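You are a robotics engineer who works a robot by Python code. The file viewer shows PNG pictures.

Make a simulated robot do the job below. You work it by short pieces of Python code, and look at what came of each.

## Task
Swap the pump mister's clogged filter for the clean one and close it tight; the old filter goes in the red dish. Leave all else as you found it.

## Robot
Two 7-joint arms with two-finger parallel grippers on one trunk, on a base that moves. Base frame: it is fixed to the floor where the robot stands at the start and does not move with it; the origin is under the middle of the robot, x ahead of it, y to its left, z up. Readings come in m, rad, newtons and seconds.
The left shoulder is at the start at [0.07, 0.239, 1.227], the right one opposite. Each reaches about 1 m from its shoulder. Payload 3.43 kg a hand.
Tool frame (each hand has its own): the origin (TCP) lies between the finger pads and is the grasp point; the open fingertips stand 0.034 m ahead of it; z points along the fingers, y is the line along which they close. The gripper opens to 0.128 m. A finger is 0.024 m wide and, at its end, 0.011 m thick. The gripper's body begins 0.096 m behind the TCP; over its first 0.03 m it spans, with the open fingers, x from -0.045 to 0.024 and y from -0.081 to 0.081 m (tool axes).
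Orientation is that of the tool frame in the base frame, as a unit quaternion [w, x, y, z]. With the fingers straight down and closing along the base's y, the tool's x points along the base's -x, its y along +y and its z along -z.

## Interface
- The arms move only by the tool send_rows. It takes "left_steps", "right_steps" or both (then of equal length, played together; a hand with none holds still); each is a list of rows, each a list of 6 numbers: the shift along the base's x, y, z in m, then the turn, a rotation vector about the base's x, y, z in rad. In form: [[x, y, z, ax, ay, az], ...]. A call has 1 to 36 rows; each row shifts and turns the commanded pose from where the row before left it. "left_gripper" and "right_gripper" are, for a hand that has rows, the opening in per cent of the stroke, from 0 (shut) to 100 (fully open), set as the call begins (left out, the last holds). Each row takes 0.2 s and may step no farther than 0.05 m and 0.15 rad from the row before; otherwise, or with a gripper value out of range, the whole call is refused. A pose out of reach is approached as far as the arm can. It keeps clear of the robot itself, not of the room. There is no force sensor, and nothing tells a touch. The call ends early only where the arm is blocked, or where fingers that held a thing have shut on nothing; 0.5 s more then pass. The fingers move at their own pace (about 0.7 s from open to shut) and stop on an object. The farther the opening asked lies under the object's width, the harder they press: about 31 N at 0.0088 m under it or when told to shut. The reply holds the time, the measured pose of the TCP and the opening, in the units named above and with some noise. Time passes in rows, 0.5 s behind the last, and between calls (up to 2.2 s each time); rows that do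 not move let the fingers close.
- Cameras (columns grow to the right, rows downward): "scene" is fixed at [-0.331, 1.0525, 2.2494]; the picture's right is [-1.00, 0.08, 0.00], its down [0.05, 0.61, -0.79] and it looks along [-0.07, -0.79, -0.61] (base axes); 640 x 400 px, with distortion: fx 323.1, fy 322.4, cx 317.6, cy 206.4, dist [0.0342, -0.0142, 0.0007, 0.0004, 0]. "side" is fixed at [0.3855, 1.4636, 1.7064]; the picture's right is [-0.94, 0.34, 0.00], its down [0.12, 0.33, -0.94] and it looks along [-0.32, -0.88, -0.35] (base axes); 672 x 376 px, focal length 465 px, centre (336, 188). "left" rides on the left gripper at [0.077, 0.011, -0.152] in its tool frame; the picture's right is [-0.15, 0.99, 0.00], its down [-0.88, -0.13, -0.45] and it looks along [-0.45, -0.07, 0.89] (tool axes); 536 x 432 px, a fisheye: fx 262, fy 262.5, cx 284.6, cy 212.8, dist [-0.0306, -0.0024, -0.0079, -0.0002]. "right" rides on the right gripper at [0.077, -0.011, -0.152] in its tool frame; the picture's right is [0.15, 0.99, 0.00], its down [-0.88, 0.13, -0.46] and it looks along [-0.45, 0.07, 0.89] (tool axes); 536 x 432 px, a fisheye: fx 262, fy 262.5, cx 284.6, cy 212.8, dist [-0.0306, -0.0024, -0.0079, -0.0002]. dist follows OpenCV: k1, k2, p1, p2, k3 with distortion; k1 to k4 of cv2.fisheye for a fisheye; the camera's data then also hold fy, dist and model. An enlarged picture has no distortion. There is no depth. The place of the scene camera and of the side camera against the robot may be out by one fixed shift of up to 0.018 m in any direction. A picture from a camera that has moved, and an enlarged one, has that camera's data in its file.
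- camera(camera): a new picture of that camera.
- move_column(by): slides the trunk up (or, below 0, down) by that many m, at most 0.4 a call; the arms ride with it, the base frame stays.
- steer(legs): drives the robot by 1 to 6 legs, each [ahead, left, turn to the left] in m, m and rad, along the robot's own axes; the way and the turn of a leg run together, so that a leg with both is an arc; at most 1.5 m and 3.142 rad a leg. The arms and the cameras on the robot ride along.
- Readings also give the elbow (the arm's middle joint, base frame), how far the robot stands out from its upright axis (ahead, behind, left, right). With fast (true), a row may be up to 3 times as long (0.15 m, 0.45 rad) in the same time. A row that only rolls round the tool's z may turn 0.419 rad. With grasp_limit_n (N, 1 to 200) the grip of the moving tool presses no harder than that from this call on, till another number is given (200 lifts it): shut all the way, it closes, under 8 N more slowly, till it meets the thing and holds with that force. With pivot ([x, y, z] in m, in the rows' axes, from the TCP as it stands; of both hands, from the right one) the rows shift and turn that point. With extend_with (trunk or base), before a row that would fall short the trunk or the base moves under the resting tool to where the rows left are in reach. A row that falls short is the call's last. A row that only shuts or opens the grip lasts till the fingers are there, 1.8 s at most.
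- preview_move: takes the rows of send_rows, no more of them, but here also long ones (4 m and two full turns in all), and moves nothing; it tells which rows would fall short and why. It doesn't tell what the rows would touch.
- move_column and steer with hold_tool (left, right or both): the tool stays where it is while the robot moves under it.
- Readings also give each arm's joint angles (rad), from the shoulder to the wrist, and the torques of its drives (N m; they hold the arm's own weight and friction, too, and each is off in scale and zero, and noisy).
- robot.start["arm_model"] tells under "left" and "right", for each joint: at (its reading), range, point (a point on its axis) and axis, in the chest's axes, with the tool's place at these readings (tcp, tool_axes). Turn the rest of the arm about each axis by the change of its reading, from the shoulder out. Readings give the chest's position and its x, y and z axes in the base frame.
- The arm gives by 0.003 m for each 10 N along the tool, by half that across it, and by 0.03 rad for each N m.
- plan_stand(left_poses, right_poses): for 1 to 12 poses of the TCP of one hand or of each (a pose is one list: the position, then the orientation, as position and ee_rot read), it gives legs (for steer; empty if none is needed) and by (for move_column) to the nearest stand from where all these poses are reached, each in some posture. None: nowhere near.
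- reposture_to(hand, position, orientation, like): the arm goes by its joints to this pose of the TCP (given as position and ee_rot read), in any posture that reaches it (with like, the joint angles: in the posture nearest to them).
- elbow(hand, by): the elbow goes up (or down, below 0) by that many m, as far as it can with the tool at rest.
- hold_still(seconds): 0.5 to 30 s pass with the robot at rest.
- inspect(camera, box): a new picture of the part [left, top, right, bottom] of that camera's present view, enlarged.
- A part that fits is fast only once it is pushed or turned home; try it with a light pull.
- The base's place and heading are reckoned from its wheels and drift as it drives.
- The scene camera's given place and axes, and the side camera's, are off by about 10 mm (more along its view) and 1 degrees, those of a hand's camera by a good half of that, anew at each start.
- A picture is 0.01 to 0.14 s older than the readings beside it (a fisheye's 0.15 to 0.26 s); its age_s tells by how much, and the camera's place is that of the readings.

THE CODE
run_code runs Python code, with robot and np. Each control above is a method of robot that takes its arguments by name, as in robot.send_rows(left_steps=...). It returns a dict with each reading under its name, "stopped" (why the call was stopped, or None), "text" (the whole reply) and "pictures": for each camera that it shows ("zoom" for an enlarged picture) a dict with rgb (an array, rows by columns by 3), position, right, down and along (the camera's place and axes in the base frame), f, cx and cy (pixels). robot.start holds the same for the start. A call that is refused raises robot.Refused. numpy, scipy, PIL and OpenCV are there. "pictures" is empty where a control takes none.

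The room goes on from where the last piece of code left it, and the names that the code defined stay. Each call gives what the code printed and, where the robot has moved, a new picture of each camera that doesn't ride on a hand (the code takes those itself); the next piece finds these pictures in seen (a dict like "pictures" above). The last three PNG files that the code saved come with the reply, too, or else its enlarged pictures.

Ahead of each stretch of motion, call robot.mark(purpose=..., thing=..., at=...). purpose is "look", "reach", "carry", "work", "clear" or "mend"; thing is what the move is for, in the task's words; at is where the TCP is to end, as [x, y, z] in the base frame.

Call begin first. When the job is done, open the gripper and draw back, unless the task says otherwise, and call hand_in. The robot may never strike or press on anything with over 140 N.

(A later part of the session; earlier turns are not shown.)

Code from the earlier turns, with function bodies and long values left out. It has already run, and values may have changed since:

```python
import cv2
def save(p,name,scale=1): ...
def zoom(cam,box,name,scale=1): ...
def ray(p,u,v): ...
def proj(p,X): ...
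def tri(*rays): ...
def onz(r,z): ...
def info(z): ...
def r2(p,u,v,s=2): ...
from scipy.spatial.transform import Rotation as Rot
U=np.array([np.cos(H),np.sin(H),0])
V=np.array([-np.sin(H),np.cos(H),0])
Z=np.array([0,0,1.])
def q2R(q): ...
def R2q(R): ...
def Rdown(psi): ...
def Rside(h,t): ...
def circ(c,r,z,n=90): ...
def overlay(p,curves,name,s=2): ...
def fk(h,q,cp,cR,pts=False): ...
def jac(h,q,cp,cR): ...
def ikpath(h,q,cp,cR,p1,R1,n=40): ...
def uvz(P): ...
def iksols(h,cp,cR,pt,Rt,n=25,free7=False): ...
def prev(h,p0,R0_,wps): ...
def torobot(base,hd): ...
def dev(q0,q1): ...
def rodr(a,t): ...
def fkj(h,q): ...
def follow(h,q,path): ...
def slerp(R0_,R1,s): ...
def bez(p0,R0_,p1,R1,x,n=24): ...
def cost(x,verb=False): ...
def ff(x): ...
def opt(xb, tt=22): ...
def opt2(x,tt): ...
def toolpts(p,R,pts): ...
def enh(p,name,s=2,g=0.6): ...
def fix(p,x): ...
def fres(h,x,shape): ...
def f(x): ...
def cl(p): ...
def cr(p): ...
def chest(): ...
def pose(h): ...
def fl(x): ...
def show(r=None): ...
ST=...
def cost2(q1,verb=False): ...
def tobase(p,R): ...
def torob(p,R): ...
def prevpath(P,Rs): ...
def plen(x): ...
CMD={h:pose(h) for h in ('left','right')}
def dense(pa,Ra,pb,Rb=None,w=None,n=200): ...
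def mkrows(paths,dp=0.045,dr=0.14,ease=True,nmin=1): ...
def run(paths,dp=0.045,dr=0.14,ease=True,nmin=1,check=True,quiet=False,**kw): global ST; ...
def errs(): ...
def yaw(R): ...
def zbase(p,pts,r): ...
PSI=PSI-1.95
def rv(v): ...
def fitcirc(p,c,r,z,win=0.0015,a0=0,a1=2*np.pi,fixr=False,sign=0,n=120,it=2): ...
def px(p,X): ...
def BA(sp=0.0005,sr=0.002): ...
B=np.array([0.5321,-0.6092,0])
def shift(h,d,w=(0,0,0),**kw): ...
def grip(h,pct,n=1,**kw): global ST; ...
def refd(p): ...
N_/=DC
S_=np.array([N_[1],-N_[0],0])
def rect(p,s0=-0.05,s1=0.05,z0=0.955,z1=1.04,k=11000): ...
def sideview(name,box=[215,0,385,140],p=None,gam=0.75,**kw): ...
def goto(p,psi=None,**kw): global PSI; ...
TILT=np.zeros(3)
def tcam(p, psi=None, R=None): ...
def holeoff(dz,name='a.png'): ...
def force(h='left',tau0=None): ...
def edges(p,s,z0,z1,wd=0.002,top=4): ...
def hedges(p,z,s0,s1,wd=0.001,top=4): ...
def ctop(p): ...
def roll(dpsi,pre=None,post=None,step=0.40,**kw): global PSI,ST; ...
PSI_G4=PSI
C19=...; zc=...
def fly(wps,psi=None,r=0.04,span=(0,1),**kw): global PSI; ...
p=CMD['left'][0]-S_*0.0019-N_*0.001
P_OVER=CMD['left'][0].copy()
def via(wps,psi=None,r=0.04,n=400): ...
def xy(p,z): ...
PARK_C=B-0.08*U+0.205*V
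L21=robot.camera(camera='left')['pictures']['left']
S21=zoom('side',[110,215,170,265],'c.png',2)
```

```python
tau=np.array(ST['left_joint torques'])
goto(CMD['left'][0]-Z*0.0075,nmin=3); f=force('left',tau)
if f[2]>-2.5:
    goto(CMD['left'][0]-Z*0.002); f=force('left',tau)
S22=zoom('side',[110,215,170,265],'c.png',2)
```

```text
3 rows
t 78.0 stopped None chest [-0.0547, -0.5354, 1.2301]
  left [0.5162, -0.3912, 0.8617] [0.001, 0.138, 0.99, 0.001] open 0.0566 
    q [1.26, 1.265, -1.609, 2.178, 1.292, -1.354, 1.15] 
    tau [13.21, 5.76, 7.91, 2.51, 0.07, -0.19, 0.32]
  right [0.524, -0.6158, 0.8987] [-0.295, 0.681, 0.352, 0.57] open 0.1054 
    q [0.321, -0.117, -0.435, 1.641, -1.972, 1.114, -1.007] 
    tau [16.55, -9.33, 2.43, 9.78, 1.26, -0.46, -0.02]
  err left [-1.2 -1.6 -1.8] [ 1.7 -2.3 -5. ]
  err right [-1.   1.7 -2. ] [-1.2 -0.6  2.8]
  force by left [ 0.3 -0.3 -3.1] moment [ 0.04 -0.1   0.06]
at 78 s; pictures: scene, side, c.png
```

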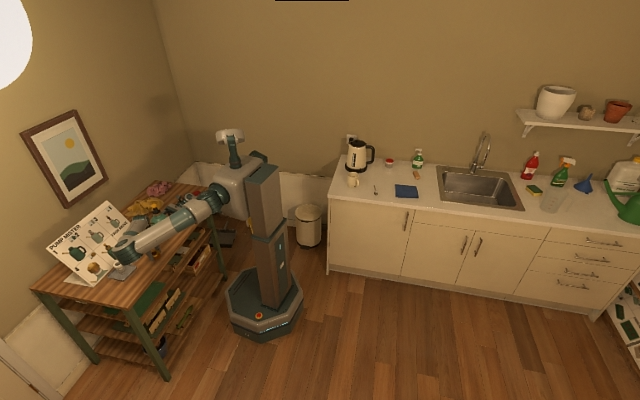

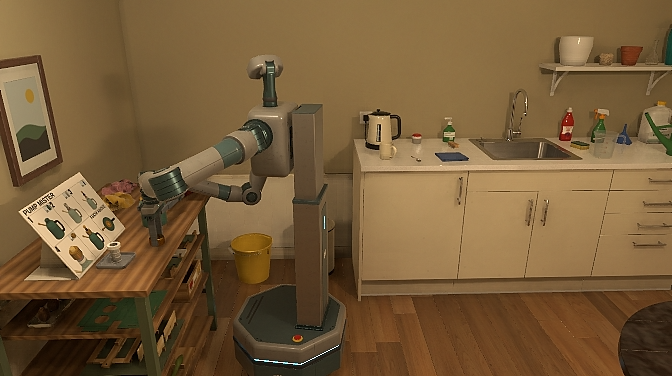

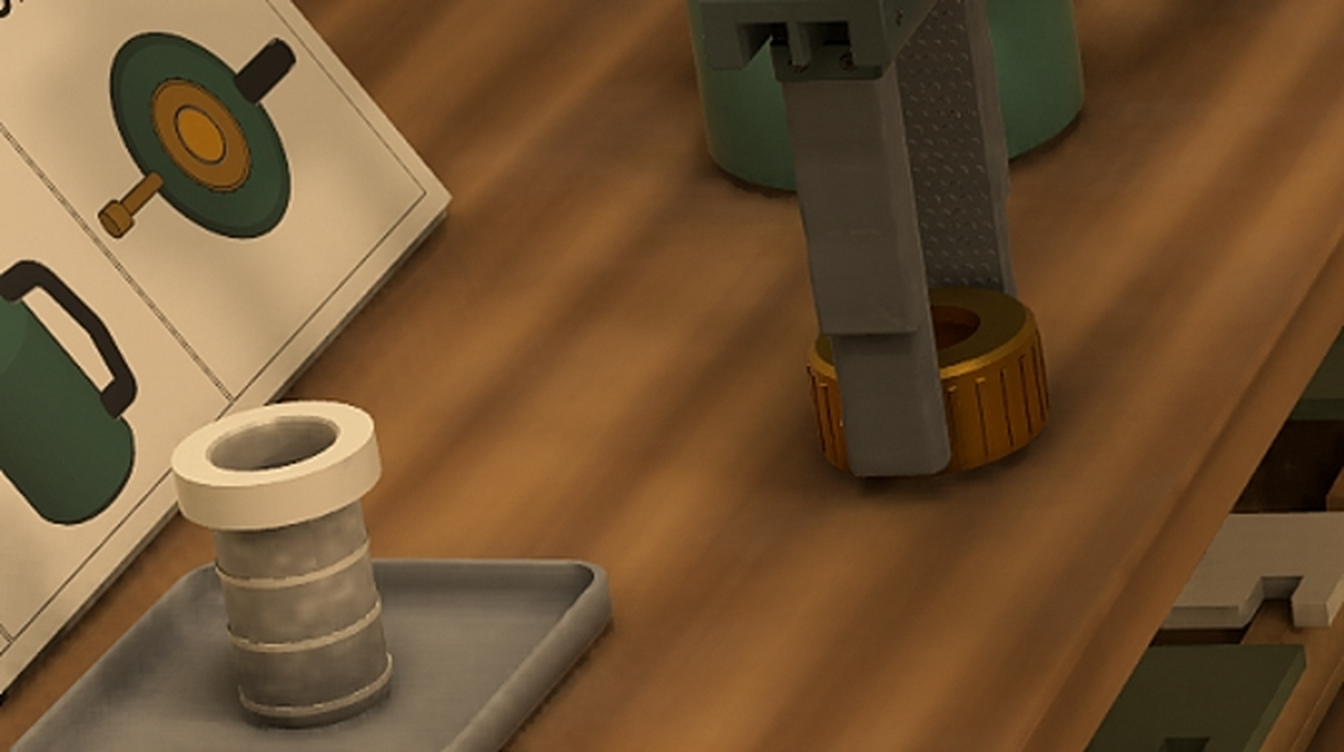

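```python
def imshift(a,b,box,m=25):
    x0,y0,x1,y1=box; A=cv2.cvtColor(np.asarray(a['rgb']).astype(np.uint8),cv2.COLOR_RGB2GRAY); Bm=cv2.cvtColor(np.asarray(b['rgb']).astype(np.uint8),cv2.COLOR_RGB2GRAY)
    up=lambda im:cv2.resize(im,None,fx=4,fy=4,interpolation=cv2.INTER_CUBIC)
    r=cv2.matchTemplate(up(Bm[y0-m:y1+m,x0-m:x1+m]),up(A[y0:y1,x0:x1]),cv2.TM_CCOEFF_NORMED); _,v,_,l=cv2.minMaxLoc(r); return l[0]/4-m,l[1]/4-m,round(v,3)
print(imshift(S21,S22,(468,160,518,210)))
goto(CMD['left'][0]-Z*0.003); f=force('left',tau)
S23=zoom('side',[110,215,170,265],'c.png',2); print(imshift(S22,S23,(470,174,520,224)))
```

```text
(2.0, 14.0, 0.943)
2 rows
t 78.6 stopped None chest [-0.0548, -0.5354, 1.2302]
  left [0.5166, -0.3917, 0.8602] [0.001, 0.138, 0.99, 0.001] open 0.0566 
    q [1.255, 1.264, -1.609, 2.176, 1.288, -1.349, 1.152] 
    tau [12.08, 6.59, 8.02, 3.26, 0.44, -0.37, 0.2]
  right [0.524, -0.6158, 0.8987] [-0.294, 0.681, 0.351, 0.571] open 0.1054 
    q [0.321, -0.117, -0.435, 1.639, -1.972, 1.114, -1.009] 
    tau [17.23, -9.24, 2.78, 9.13, 1.22, -0.34, 0.02]
  err left [-0.8 -2.1 -0.3] [ 1.7 -2.3 -5. ]
  err right [-1.   1.7 -2. ] [-0.7 -2.1 -0.3]
  force by left [-1.5  0.9 -1.8] moment [-0.11 -0.11 -0.06]
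(0.5, 3.5, 0.94)
at 79 s; pictures: scene, side, c.png
```

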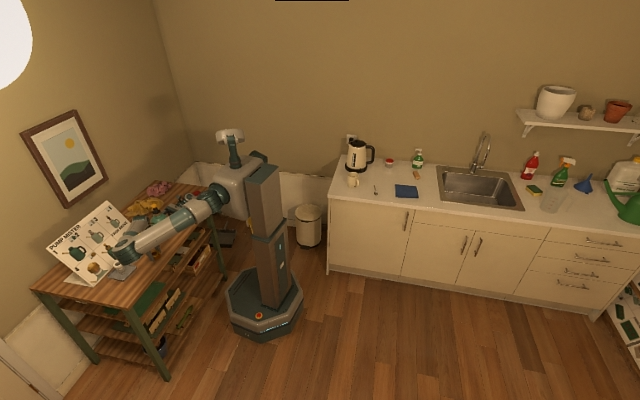

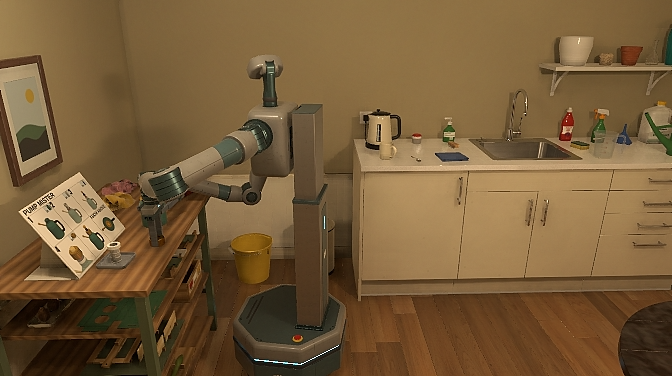

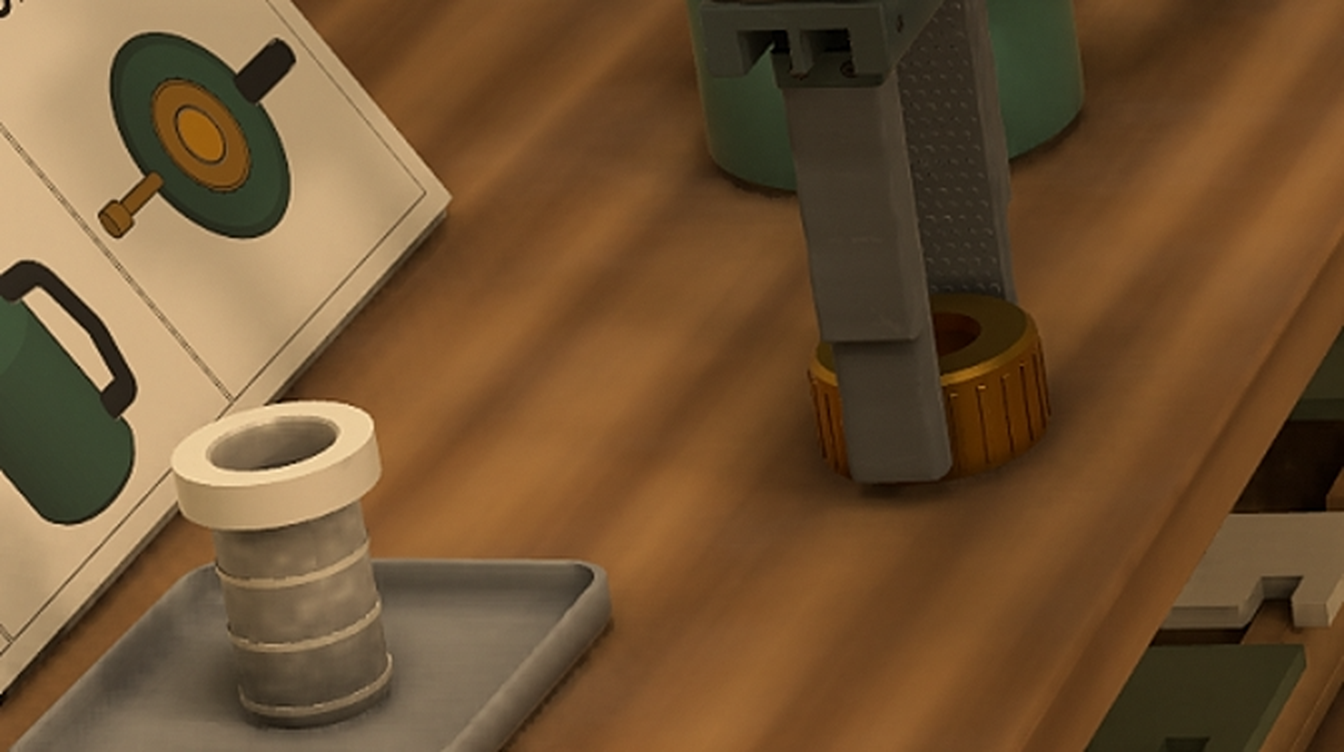

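```python
P_CPARK=CMD['left'][0].copy(); M_CPARK=pose('left')[0]; PSI_CPARK=PSI
robot.mark(purpose='clear',thing="pump mister's screw collar",at=fl(xy(PARK_C,0.95)))
grip('left',57)
S24=zoom('side',[110,215,170,265],'x.png',2); print('collar shift on release',imshift(S23,S24,(478,182,520,228)))
d,A24=holeoff(-0.0085,'x.png')
PP=P_OVER+np.array([0.0006,-0.0008,0])
robot.mark(purpose='reach',thing="pump mister's pump",at=fl(xy(PP,1.036)))
fly([xy(PARK_C,1.10),xy(PP,1.135),xy(PP,1.075)],r=[0.08,0.035],dp=0.04)
A25=zoom('left',[215,130,365,270],'a.png',2); C25=sideview('b.png')
```

```text
t 79.1 stopped None chest [-0.0547, -0.5354, 1.2301]
  left [0.5169, -0.3896, 0.8585] [0.001, 0.139, 0.99, 0.001] open 0.0727 
    q [1.253, 1.264, -1.611, 2.175, 1.286, -1.347, 1.148] 
    tau [12.56, 7.06, 8.76, 2.25, 0.33, -0.22, 0.32]
  right [0.524, -0.6158, 0.8987] [-0.294, 0.681, 0.351, 0.571] open 0.1054 
    q [0.321, -0.117, -0.435, 1.639, -1.972, 1.114, -1.007] 
    tau [16.74, -8.49, 2.8, 9.72, 1.39, -0.63, -0.13]
  err left [-0.5  0.  -2. ] [ 1.7 -2.3 -7. ]
  err right [-1.   1.7 -2. ] [-0.7 -2.1 -0.3]
collar shift on release (0.25, 0.0, 0.953)
hole rel TCP mm [ 0.93 -0.36 -8.5 ] r 15.01 116 tool xy [-0.99 -0.1 ] cam [ 0.4447 -0.3587  1.0104]
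14 rows
t 82.4 stopped None chest [-0.0543, -0.5377, 1.2302]
  left [0.5301, -0.6105, 1.0749] [0.001, 0.138, 0.99, 0.002] open 0.0727 
    q [1.628, 0.74, -1.419, 1.95, 1.676, -1.735, 1.426] 
    tau [22.81, 0.74, 8.76, 0.39, 0.18, -0.27, 0.31]
  right [0.5241, -0.6157, 0.8987] [-0.294, 0.681, 0.351, 0.571] open 0.1054 
    q [0.321, -0.117, -0.436, 1.642, -1.976, 1.114, -1.005] 
    tau [15.97, -9.06, 2.55, 9.49, 1.35, -0.54, -0.27]
  err left [-0.8 -0.9 -0.1] [ 3.7 -2.5 -5. ]
  err right [-0.9  1.8 -2. ] [-0.7 -2.1 -0.3]
at 82 s; pictures: scene, side, x.png, a.png, b.png
```

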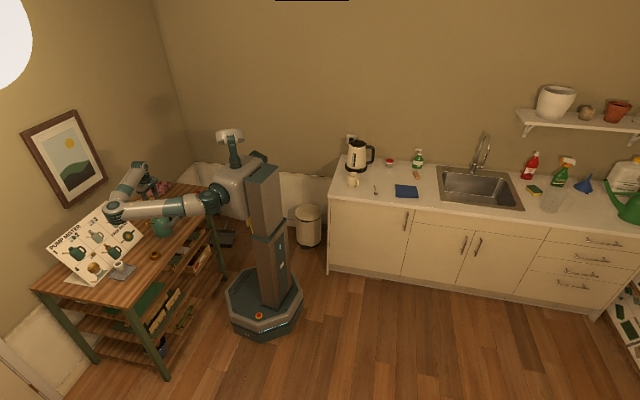

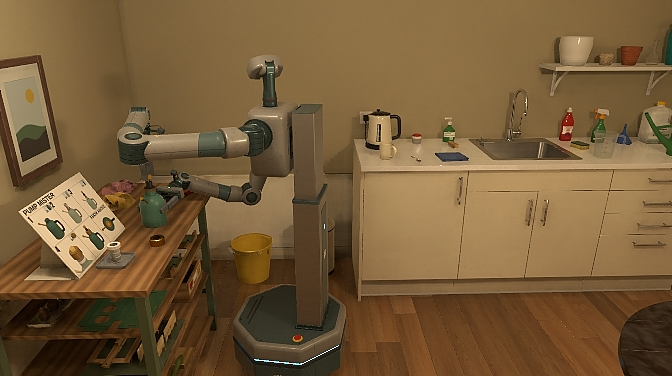

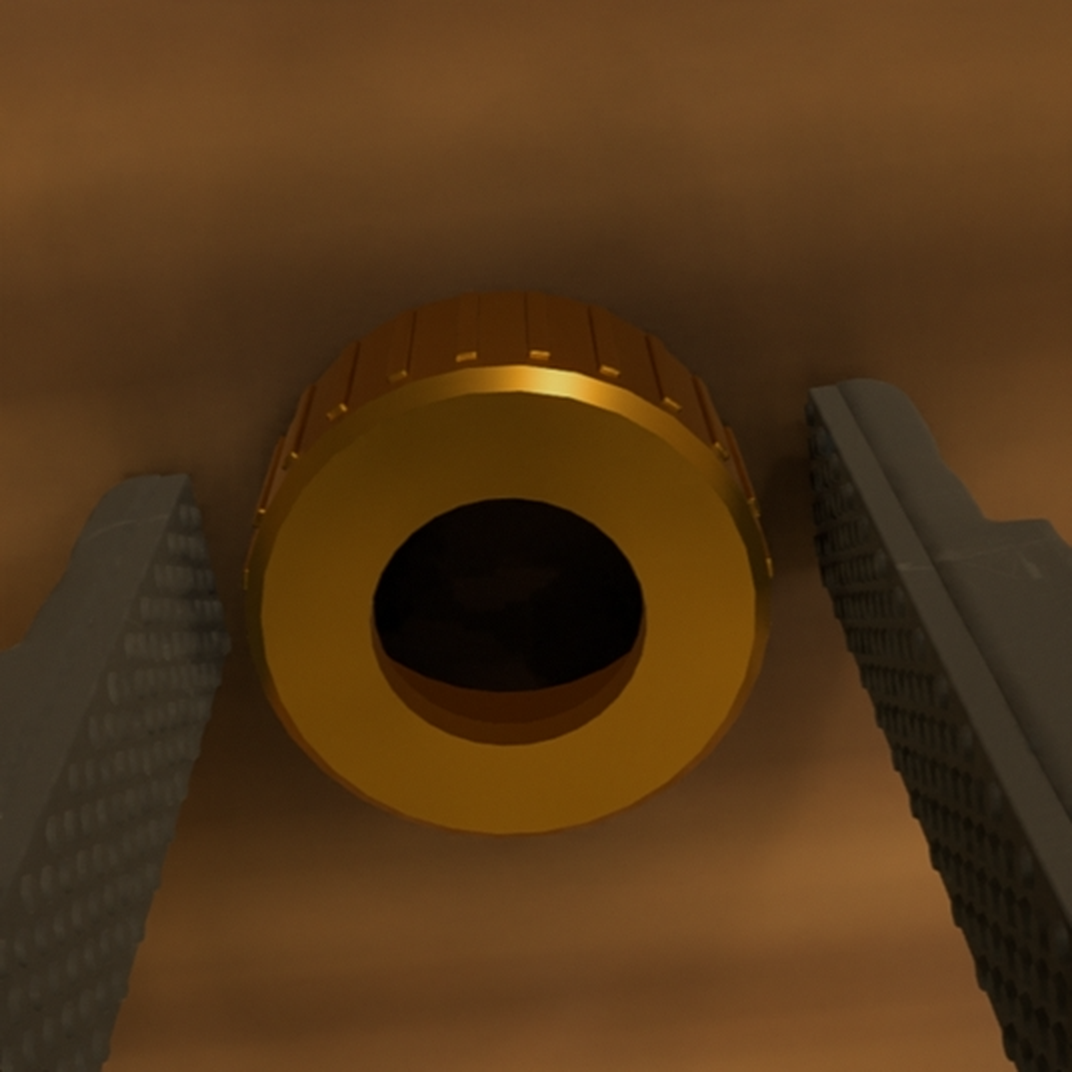

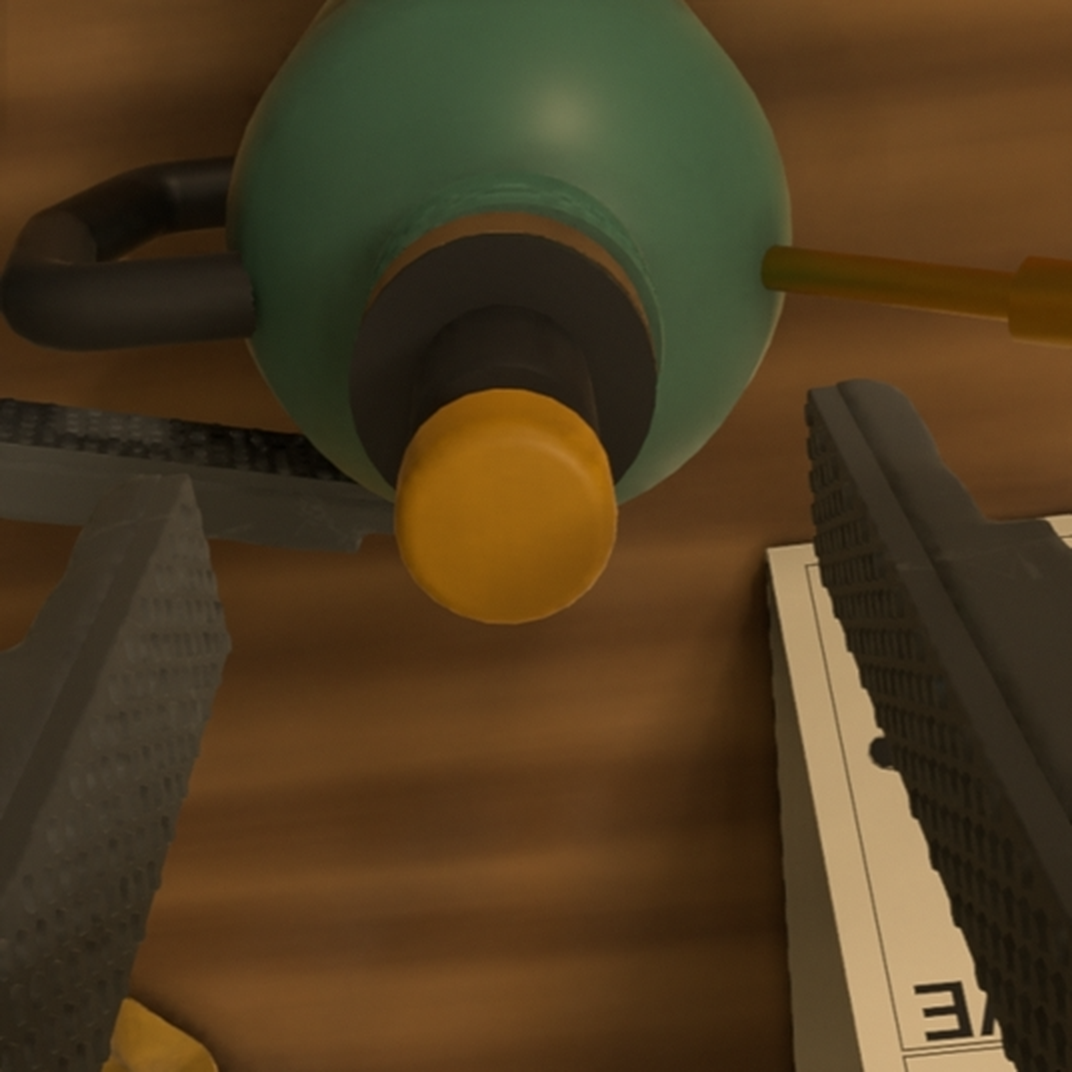

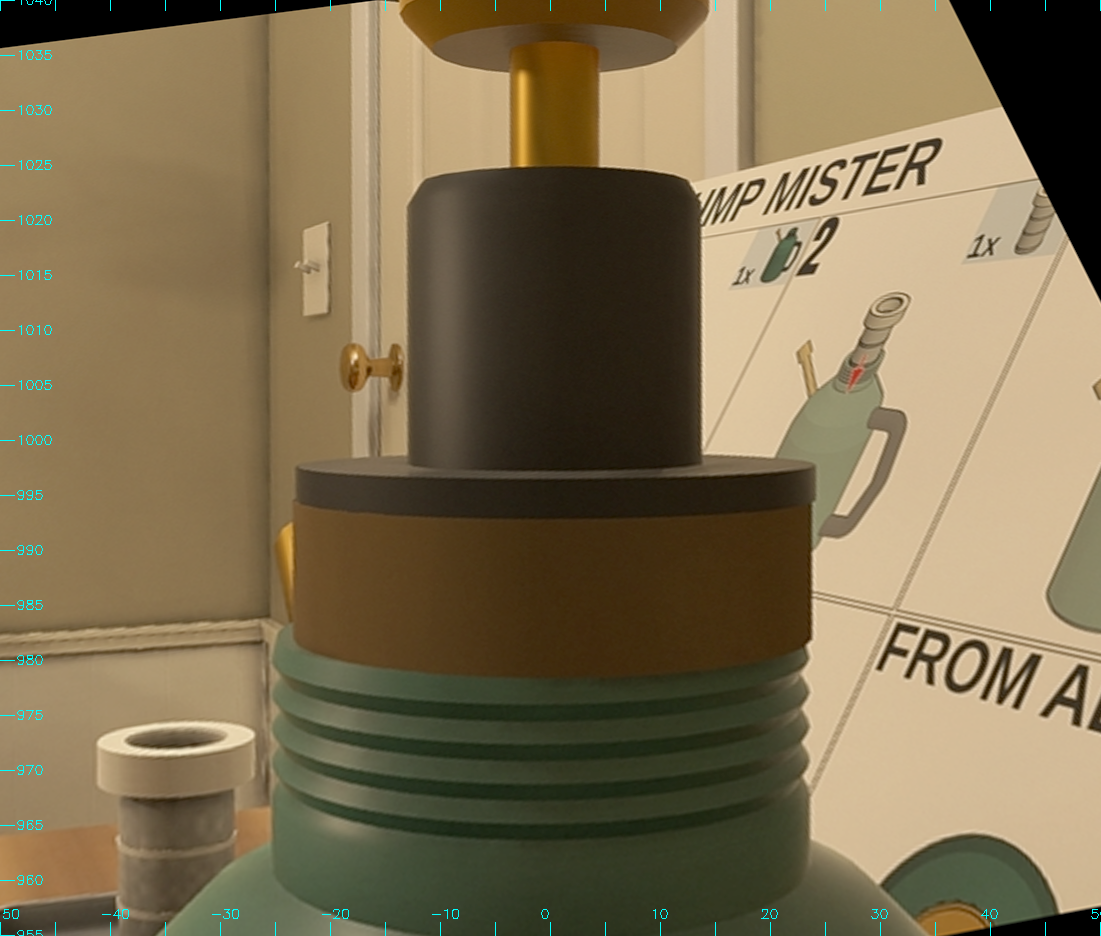

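```python
def ringoff(A,r,dz,sign=0,win=0.0015,span=0.003,c0=(0,0),name=None):
    q=tcam(A)
    cs=[]
    for dx in(-span,0,span):
        for dy in (-span,0,span):
            try: cs.append(fitcirc(q,np.array([c0[0]+dx,c0[1]+dy,dz]),r,dz,win,sign=sign,it=3))
            except Exception: pass
    best=max([c for c in cs if abs(c[1]-r)<0.001],key=lambda t:t[2])
    print('ring rel TCP mm',np.round(best[0]*1e3,2),'r',round(best[1]*1e3,2),best[2],'tool xy',np.round(best[0]@Rdown(PSI)*1e3,2)[:2])
    if name: overlay(q,[circ(best[0],best[1],dz)],name)
    return best[0]
d=ringoff(A25,0.0232,-0.0776,sign=1,name='x.png')
d2=ringoff(A25,0.0138,-0.029,sign=-1)
tg=xy(CMD['left'][0]+d*0.8,1.0365)
goto(tg,dp=0.02,left_gripper=38)
A26=zoom('left',[215,130,365,270],'a.png',2); d=ringoff(A26,0.0232,0.9973-ST['left_position'][2],sign=1,name='a.png'); C26=sideview('b.png')
```

```text
ring rel TCP mm [ -2.77   1.09 -77.6 ] r 22.22 73 tool xy [2.96 0.3 ]
ring rel TCP mm [ -1.82   0.7  -29.  ] r 12.91 81 tool xy [1.94 0.18]
3 rows
t 83.4 stopped None chest [-0.0545, -0.5377, 1.2304]
  left [0.5266, -0.6089, 1.0351] [0.0, 0.138, 0.99, 0.002] open 0.0485 
    q [1.58, 0.752, -1.461, 1.977, 1.618, -1.677, 1.433] 
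    tau [22.23, 0.59, 9.49, 0.62, 0.28, -0.16, 0.3]
  right [0.5241, -0.6156, 0.8987] [-0.294, 0.681, 0.351, 0.571] open 0.1054 
    q [0.321, -0.119, -0.436, 1.642, -1.974, 1.114, -1.005] 
    tau [16.24, -9.25, 2.85, 9.67, 1.3, -0.38, -0.05]
  err left [-2.1 -0.2 -1.4] [ 4.  -0.5 -5. ]
  err right [-0.9  1.9 -2. ] [-0.7 -2.1 -0.3]
ring rel TCP mm [  0.93  -0.88 -37.8 ] r 22.71 69 tool xy [-1.13 -0.59]
at 83 s; pictures: scene, side, x.png, a.png, b.png
```

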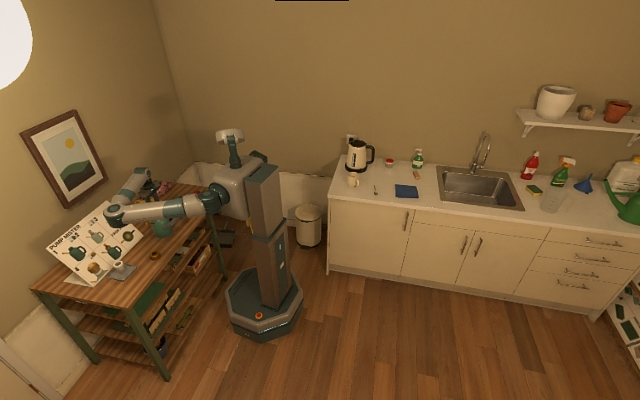

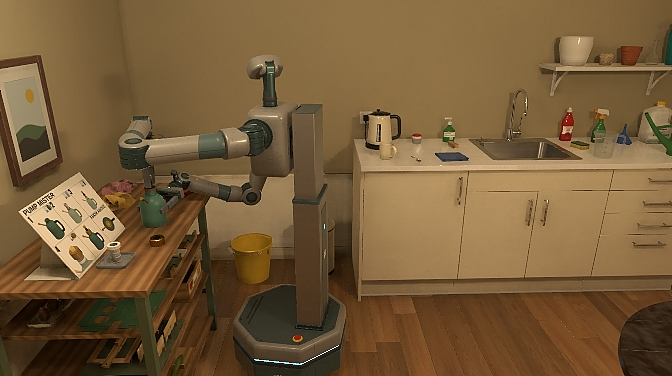

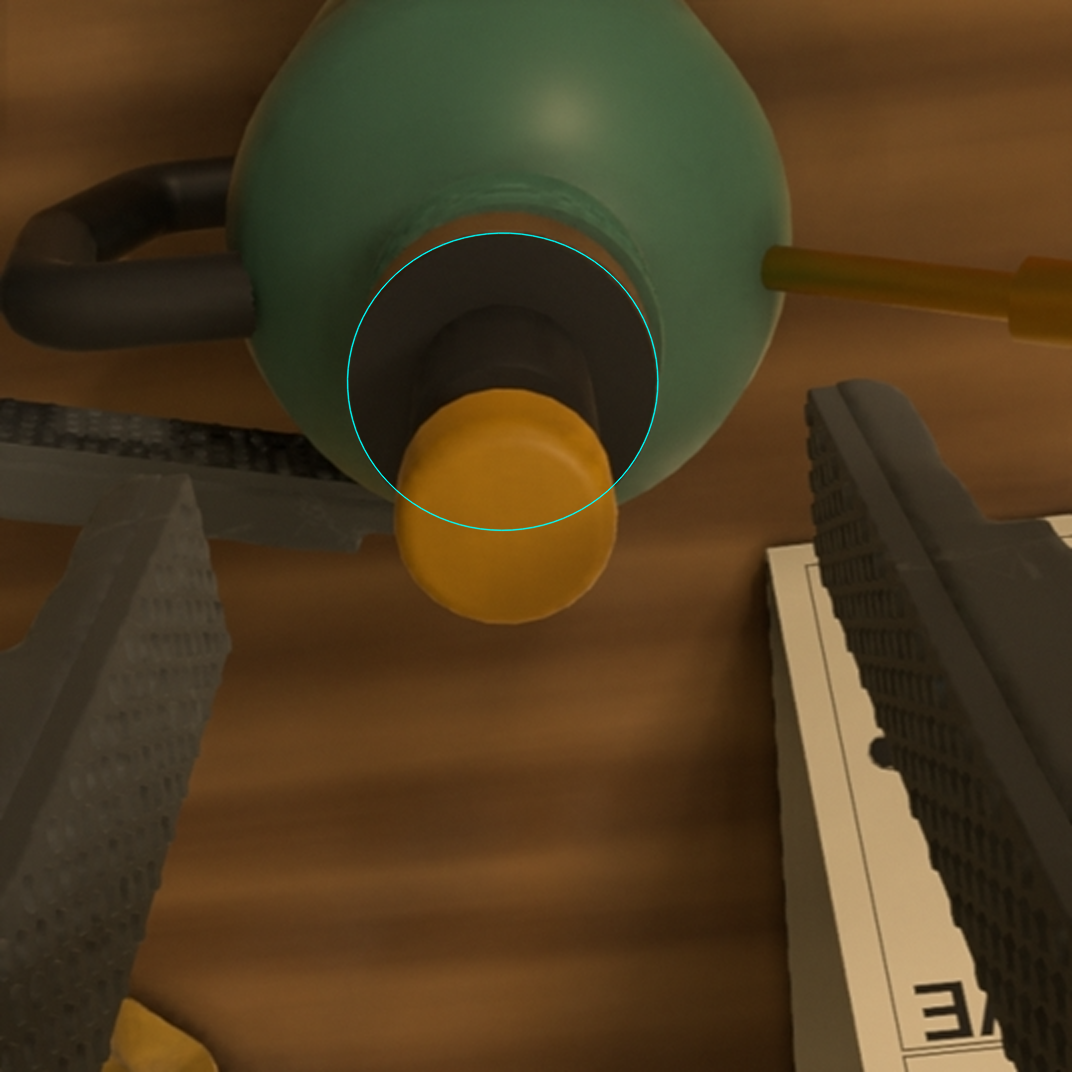

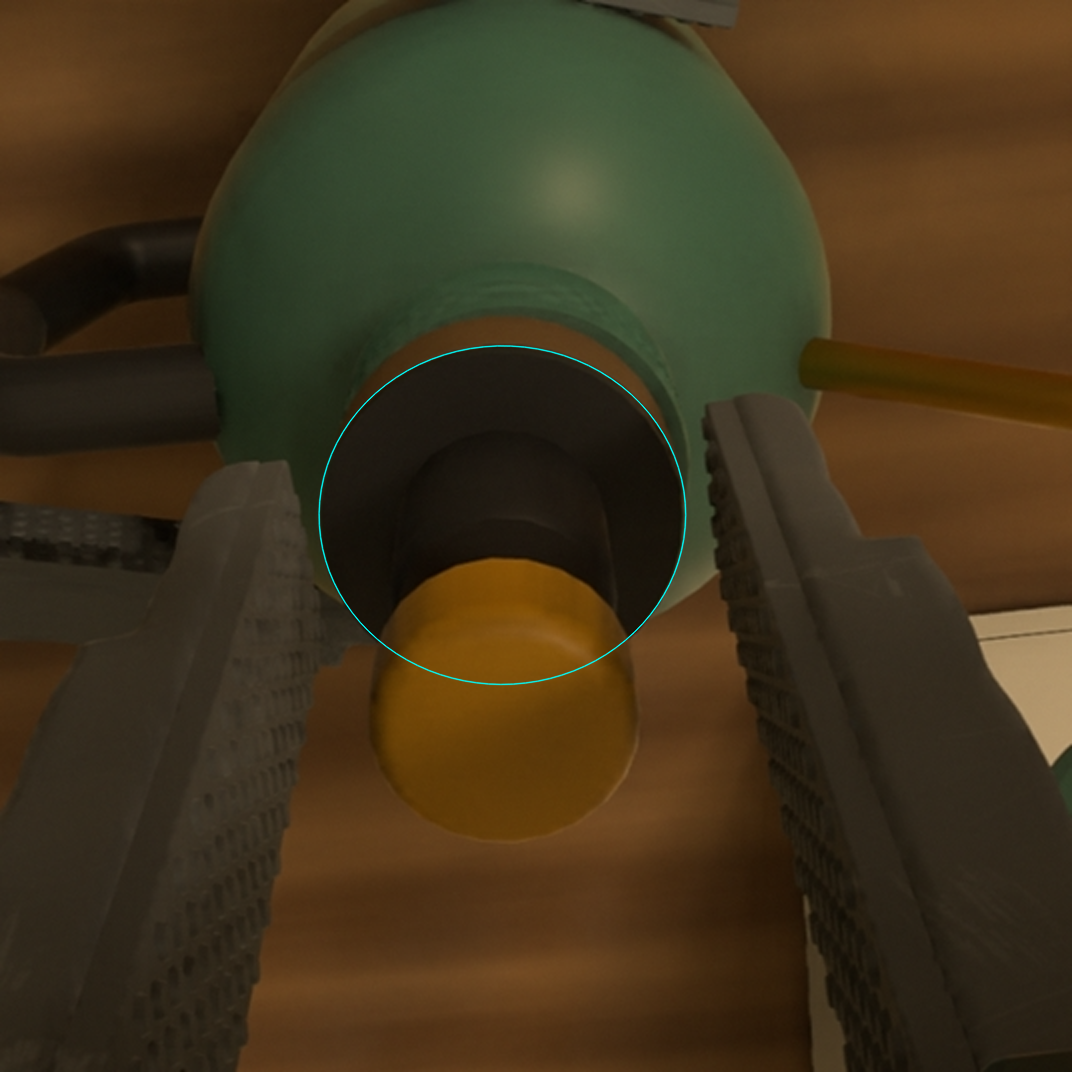

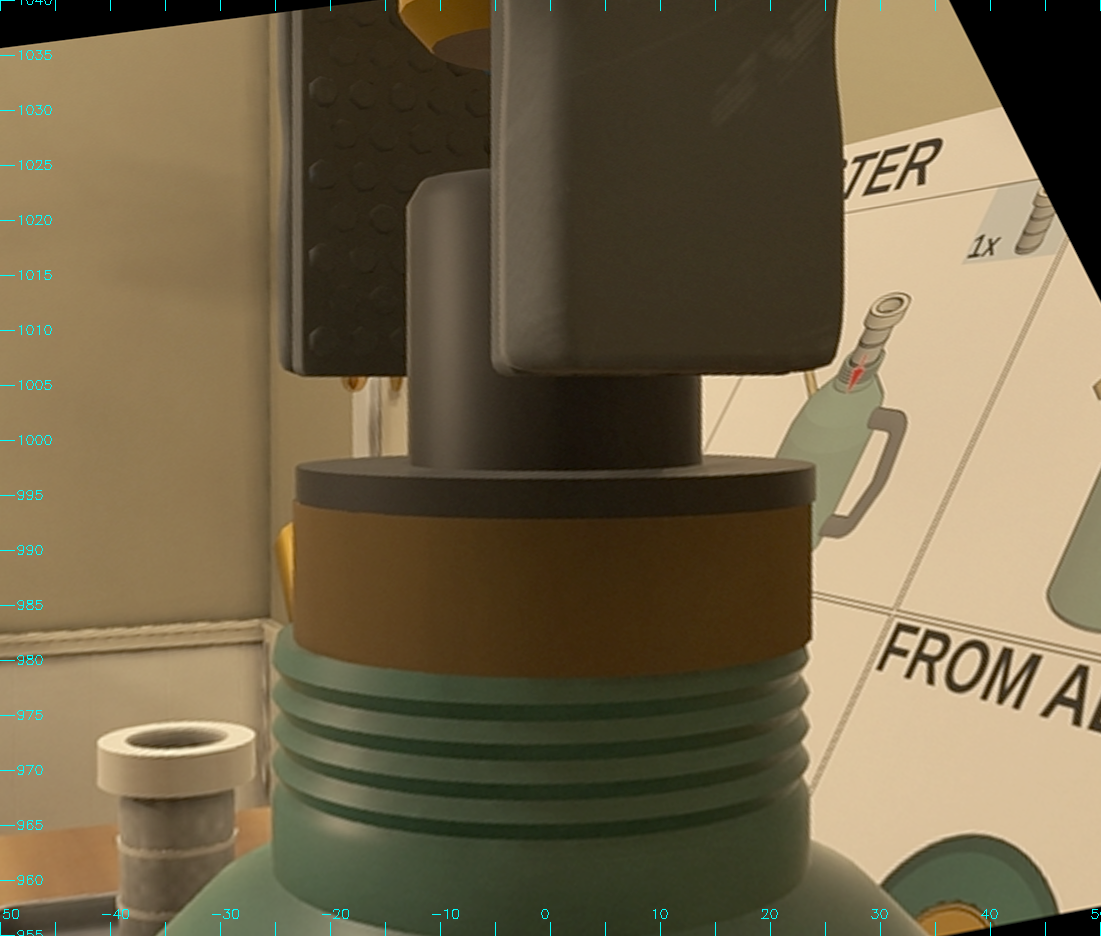

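```python
def tv(x,y): return Rdown(PSI)@np.array([x,y,0])
goto(CMD['left'][0]+tv(-0.0026,-0.0009)-Z*0.002)
A27=zoom('left',[215,130,365,270],'a.png',2); d=ringoff(A27,0.0232,0.9935-ST['left_position'][2],sign=1)
grip('left',0)
P_PUMP=CMD['left'][0].copy(); M_PUMP=pose('left')[0]
A27=zoom('left',[215,130,365,270],'a.png',2); d=ringoff(A27,0.0232,0.9935-ST['left_position'][2],sign=1,name='a.png'); C27=sideview('x.png'); force()
PARK_P=B+0.025*U+0.21*V
robot.mark(purpose='carry',thing="pump mister's pump",at=fl(xy(PARK_P,0.92)))
goto(CMD['left'][0]+Z*0.03,dp=0.01); force()
C28=sideview('b.png')
```

```text
2 rows
t 84.3 stopped None chest [-0.0545, -0.5377, 1.2304]
  left [0.5294, -0.6106, 1.0336] [0.0, 0.138, 0.99, 0.001] open 0.0485 
    q [1.576, 0.749, -1.463, 1.967, 1.613, -1.676, 1.424] 
    tau [22.25, 0.18, 9.73, -0.05, 0.19, -0.36, 0.22]
  right [0.5241, -0.6156, 0.8987] [-0.295, 0.681, 0.352, 0.57] open 0.1054 
    q [0.321, -0.119, -0.436, 1.642, -1.976, 1.114, -1.005] 
    tau [15.95, -8.1, 3.11, 10.29, 1.28, -0.28, -0.03]
  err left [-1.5 -0.3 -0.9] [ 2.  -0.3 -5. ]
  err right [-0.9  1.9 -2. ] [-1.2 -0.6  2.8]
ring rel TCP mm [  1.75   0.34 -40.1 ] r 23.26 71 tool xy [-1.59  0.8 ]
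t 84.8 stopped None chest [-0.0545, -0.5377, 1.2304]
  left [0.5291, -0.6109, 1.0336] [0.0, 0.138, 0.99, 0.001] open 0.0262 
    q [1.574, 0.749, -1.461, 1.967, 1.614, -1.676, 1.426] 
    tau [21.99, -0.38, 9.43, 0.93, 0.14, -0.1, 0.35]
  right [0.5241, -0.6157, 0.8987] [-0.294, 0.681, 0.351, 0.571] open 0.1054 
    q [0.321, -0.119, -0.436, 1.642, -1.976, 1.114, -1.005] 
    tau [15.69, -8.8, 3.13, 9.52, 1.37, -0.51, -0.06]
  err left [-1.8 -0.6 -0.9] [ 2.  -0.3 -5. ]
  err right [-0.9  1.8 -2. ] [-0.7 -2.1 -0.3]
ring rel TCP mm [  0.69   0.34 -40.1 ] r 23.34 39 tool xy [-0.58  0.52]
  force by left [-0.4 -1.2 -0.3] moment [ 0.12 -0.15  0.09]
5 rows
t 86.2 stopped None chest [-0.0544, -0.5377, 1.2304]
  left [0.53, -0.6113, 1.062] [0.0, 0.137, 0.991, 0.001] open 0.0262 
    q [1.614, 0.74, -1.436, 1.948, 1.66, -1.714, 1.421] 
    tau [22.87, 0.41, 10.26, -0.28, 0.22, -0.42, 0.25]
  right [0.5241, -0.6157, 0.8987] [-0.294, 0.681, 0.351, 0.571] open 0.1054 
    q [0.321, -0.119, -0.436, 1.642, -1.976, 1.114, -1.005] 
    tau [16.09, -8.5, 2.5, 10.2, 1.49, -0.53, -0.19]
  err left [-0.9 -1.  -2.5] [ 2.  -0.3 -2.7]
  err right [-0.9  1.8 -2. ] [-0.7 -2.1 -0.3]
  force by left [1.  0.2 2.5] moment [ 0.13  0.19 -0.01]
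at 86 s; pictures: scene, side, a.png, x.png, b.png
```

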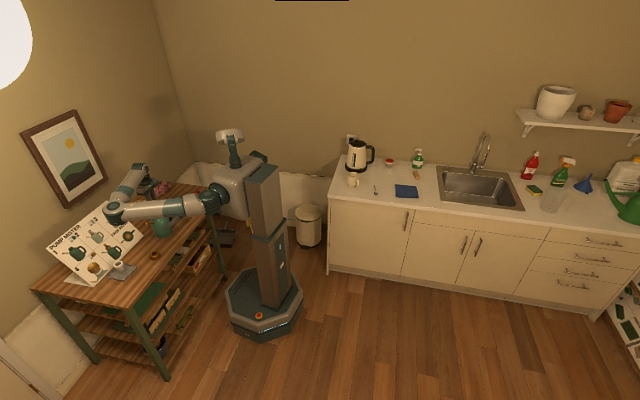

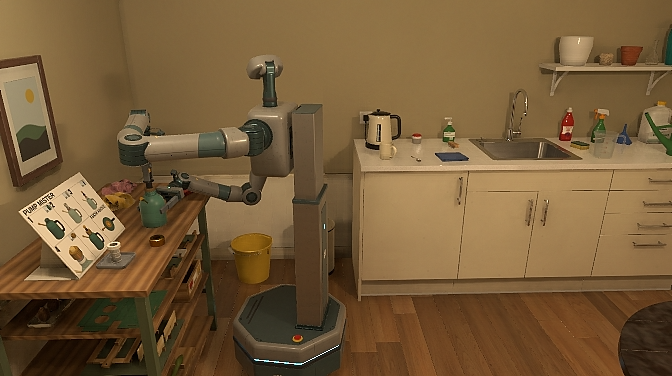

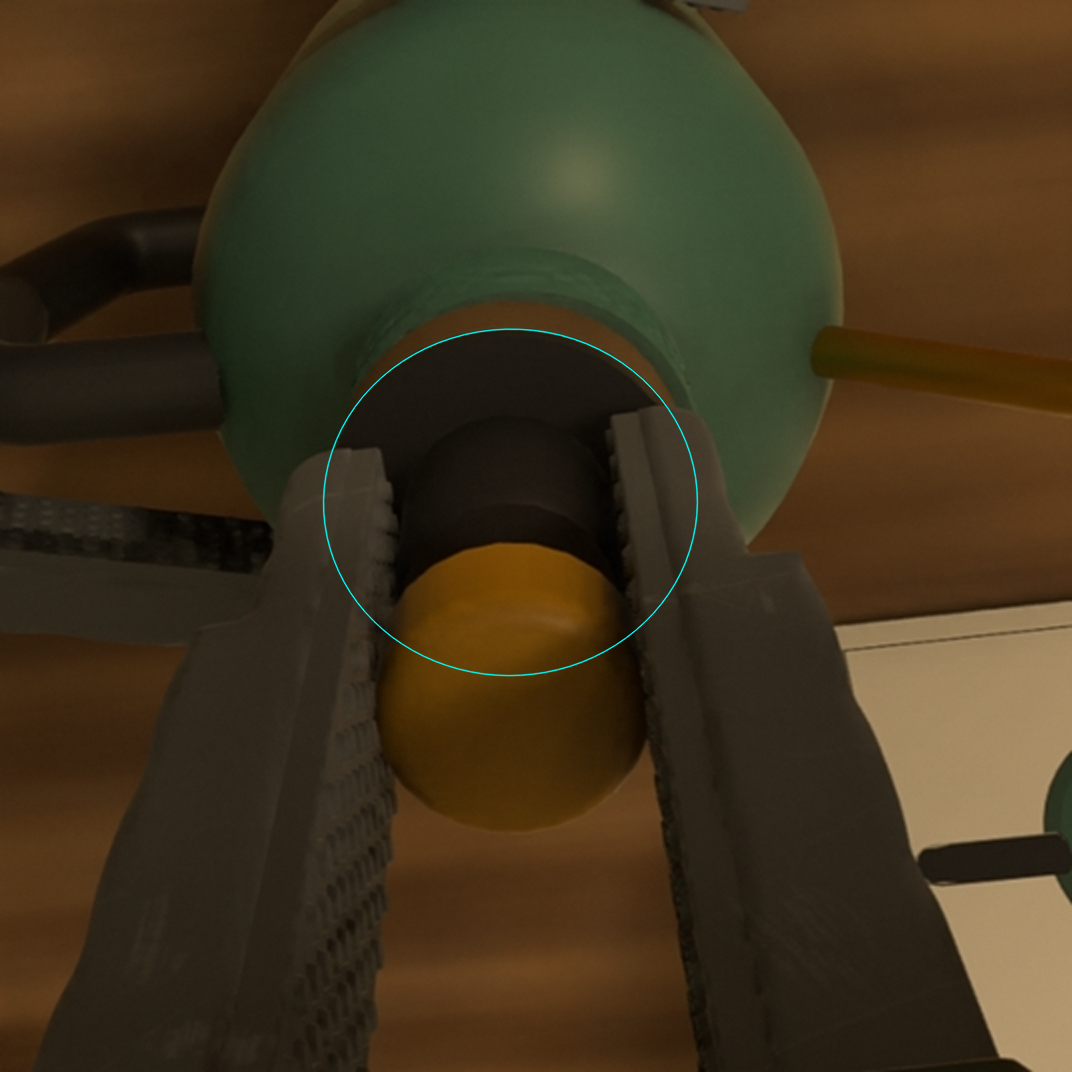

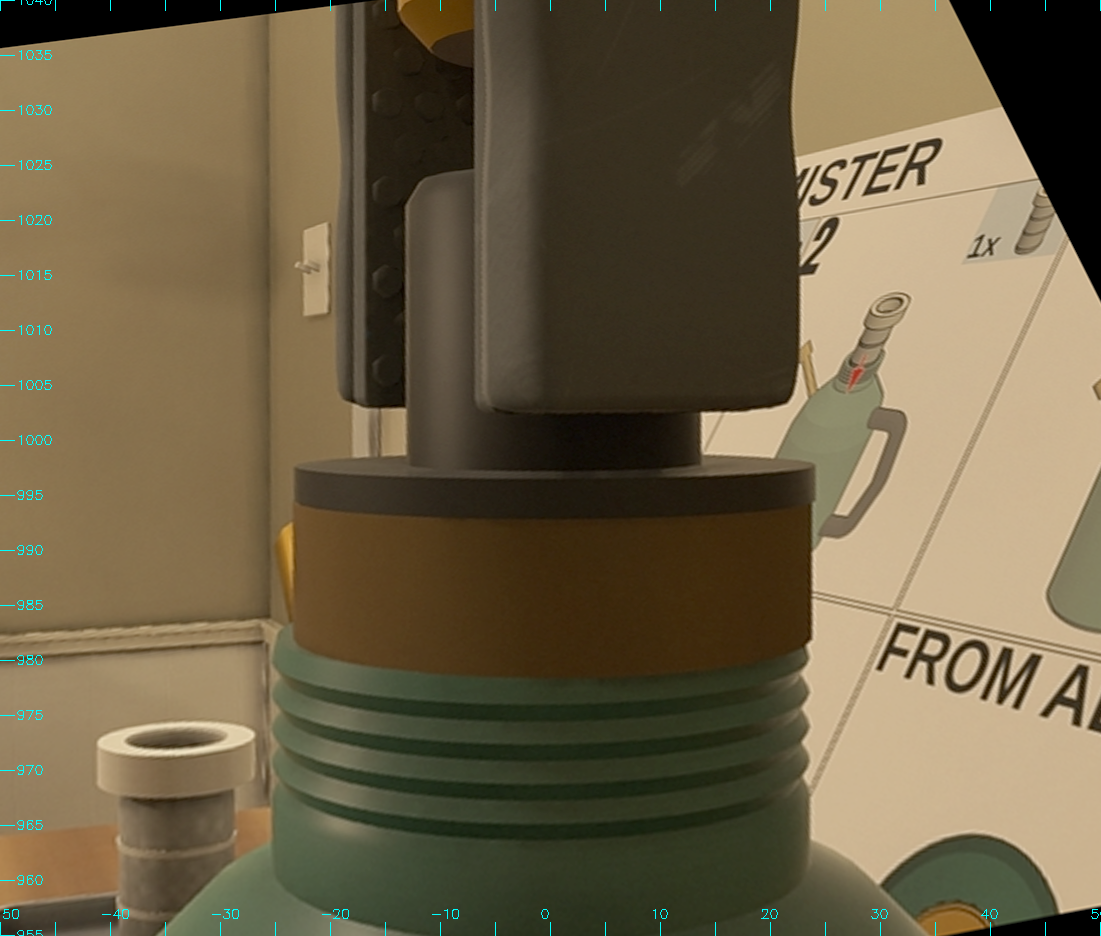

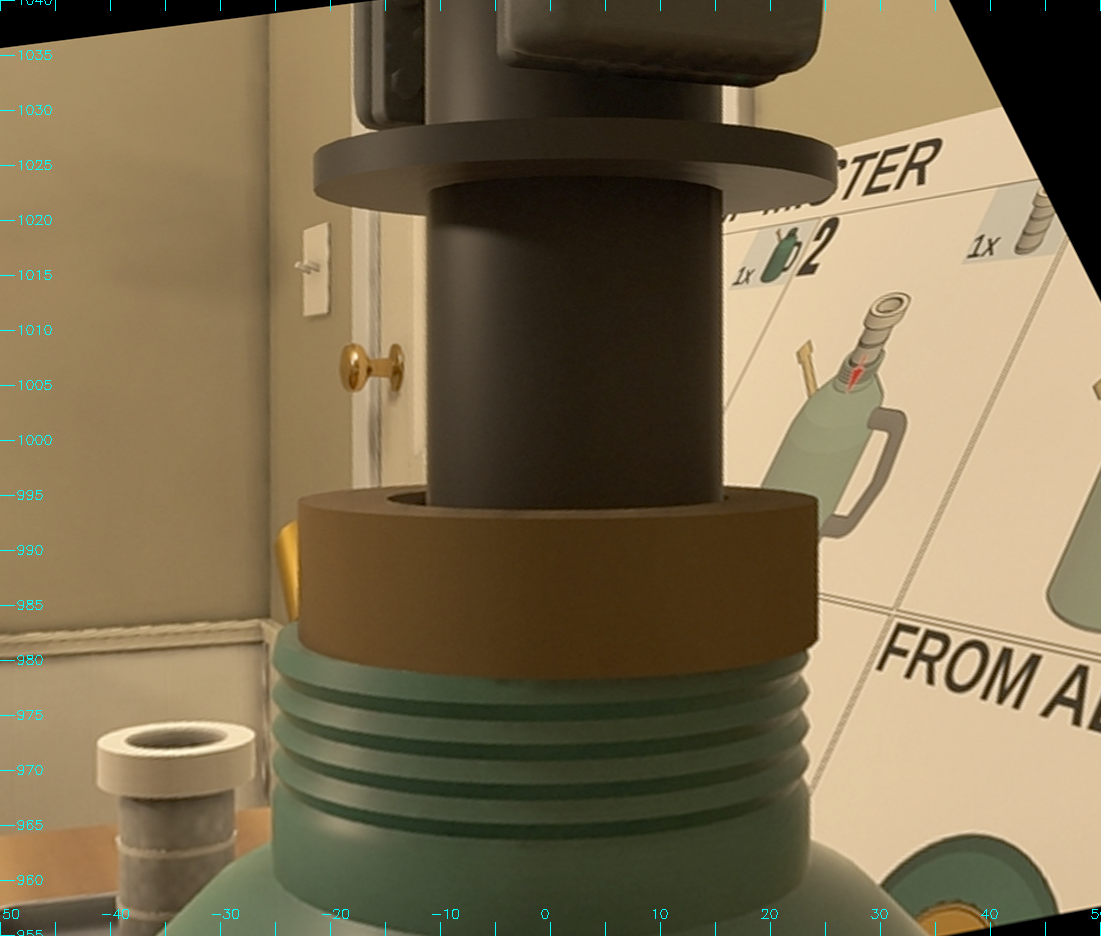

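```python
p=CMD['left'][0]-S_*0.0016
fly([p+Z*0.008,p+Z*0.045],r=0.003,dp=0.012); force()
C29=sideview('b.png'); A29=zoom('left',[215,130,365,270],'a.png',2)
S29=zoom('side',[120,150,180,210],'c.png',2)
```

```text
5 rows
t 87.9 stopped None chest [-0.0544, -0.5377, 1.2304]
  left [0.5292, -0.6106, 1.1071] [0.0, 0.137, 0.991, 0.001] open 0.0262 
    q [1.677, 0.731, -1.396, 1.925, 1.73, -1.773, 1.422] 
    tau [24.52, -0.37, 9.76, -0.79, 0.27, -0.34, 0.36]
  right [0.5241, -0.6157, 0.8987] [-0.294, 0.681, 0.351, 0.571] open 0.1054 
    q [0.321, -0.119, -0.436, 1.642, -1.976, 1.114, -1.005] 
    tau [16.75, -8.33, 2.78, 10.25, 1.38, -0.32, -0.01]
  err left [-0.5 -1.4 -2.4] [ 2.  -0.3 -2.7]
  err right [-0.9  1.8 -2. ] [-0.7 -2.1 -0.3]
  force by left [ 0.9 -0.9  3.3] moment [0.32 0.24 0.1 ]
at 88 s; pictures: scene, side, b.png, a.png, c.png
```

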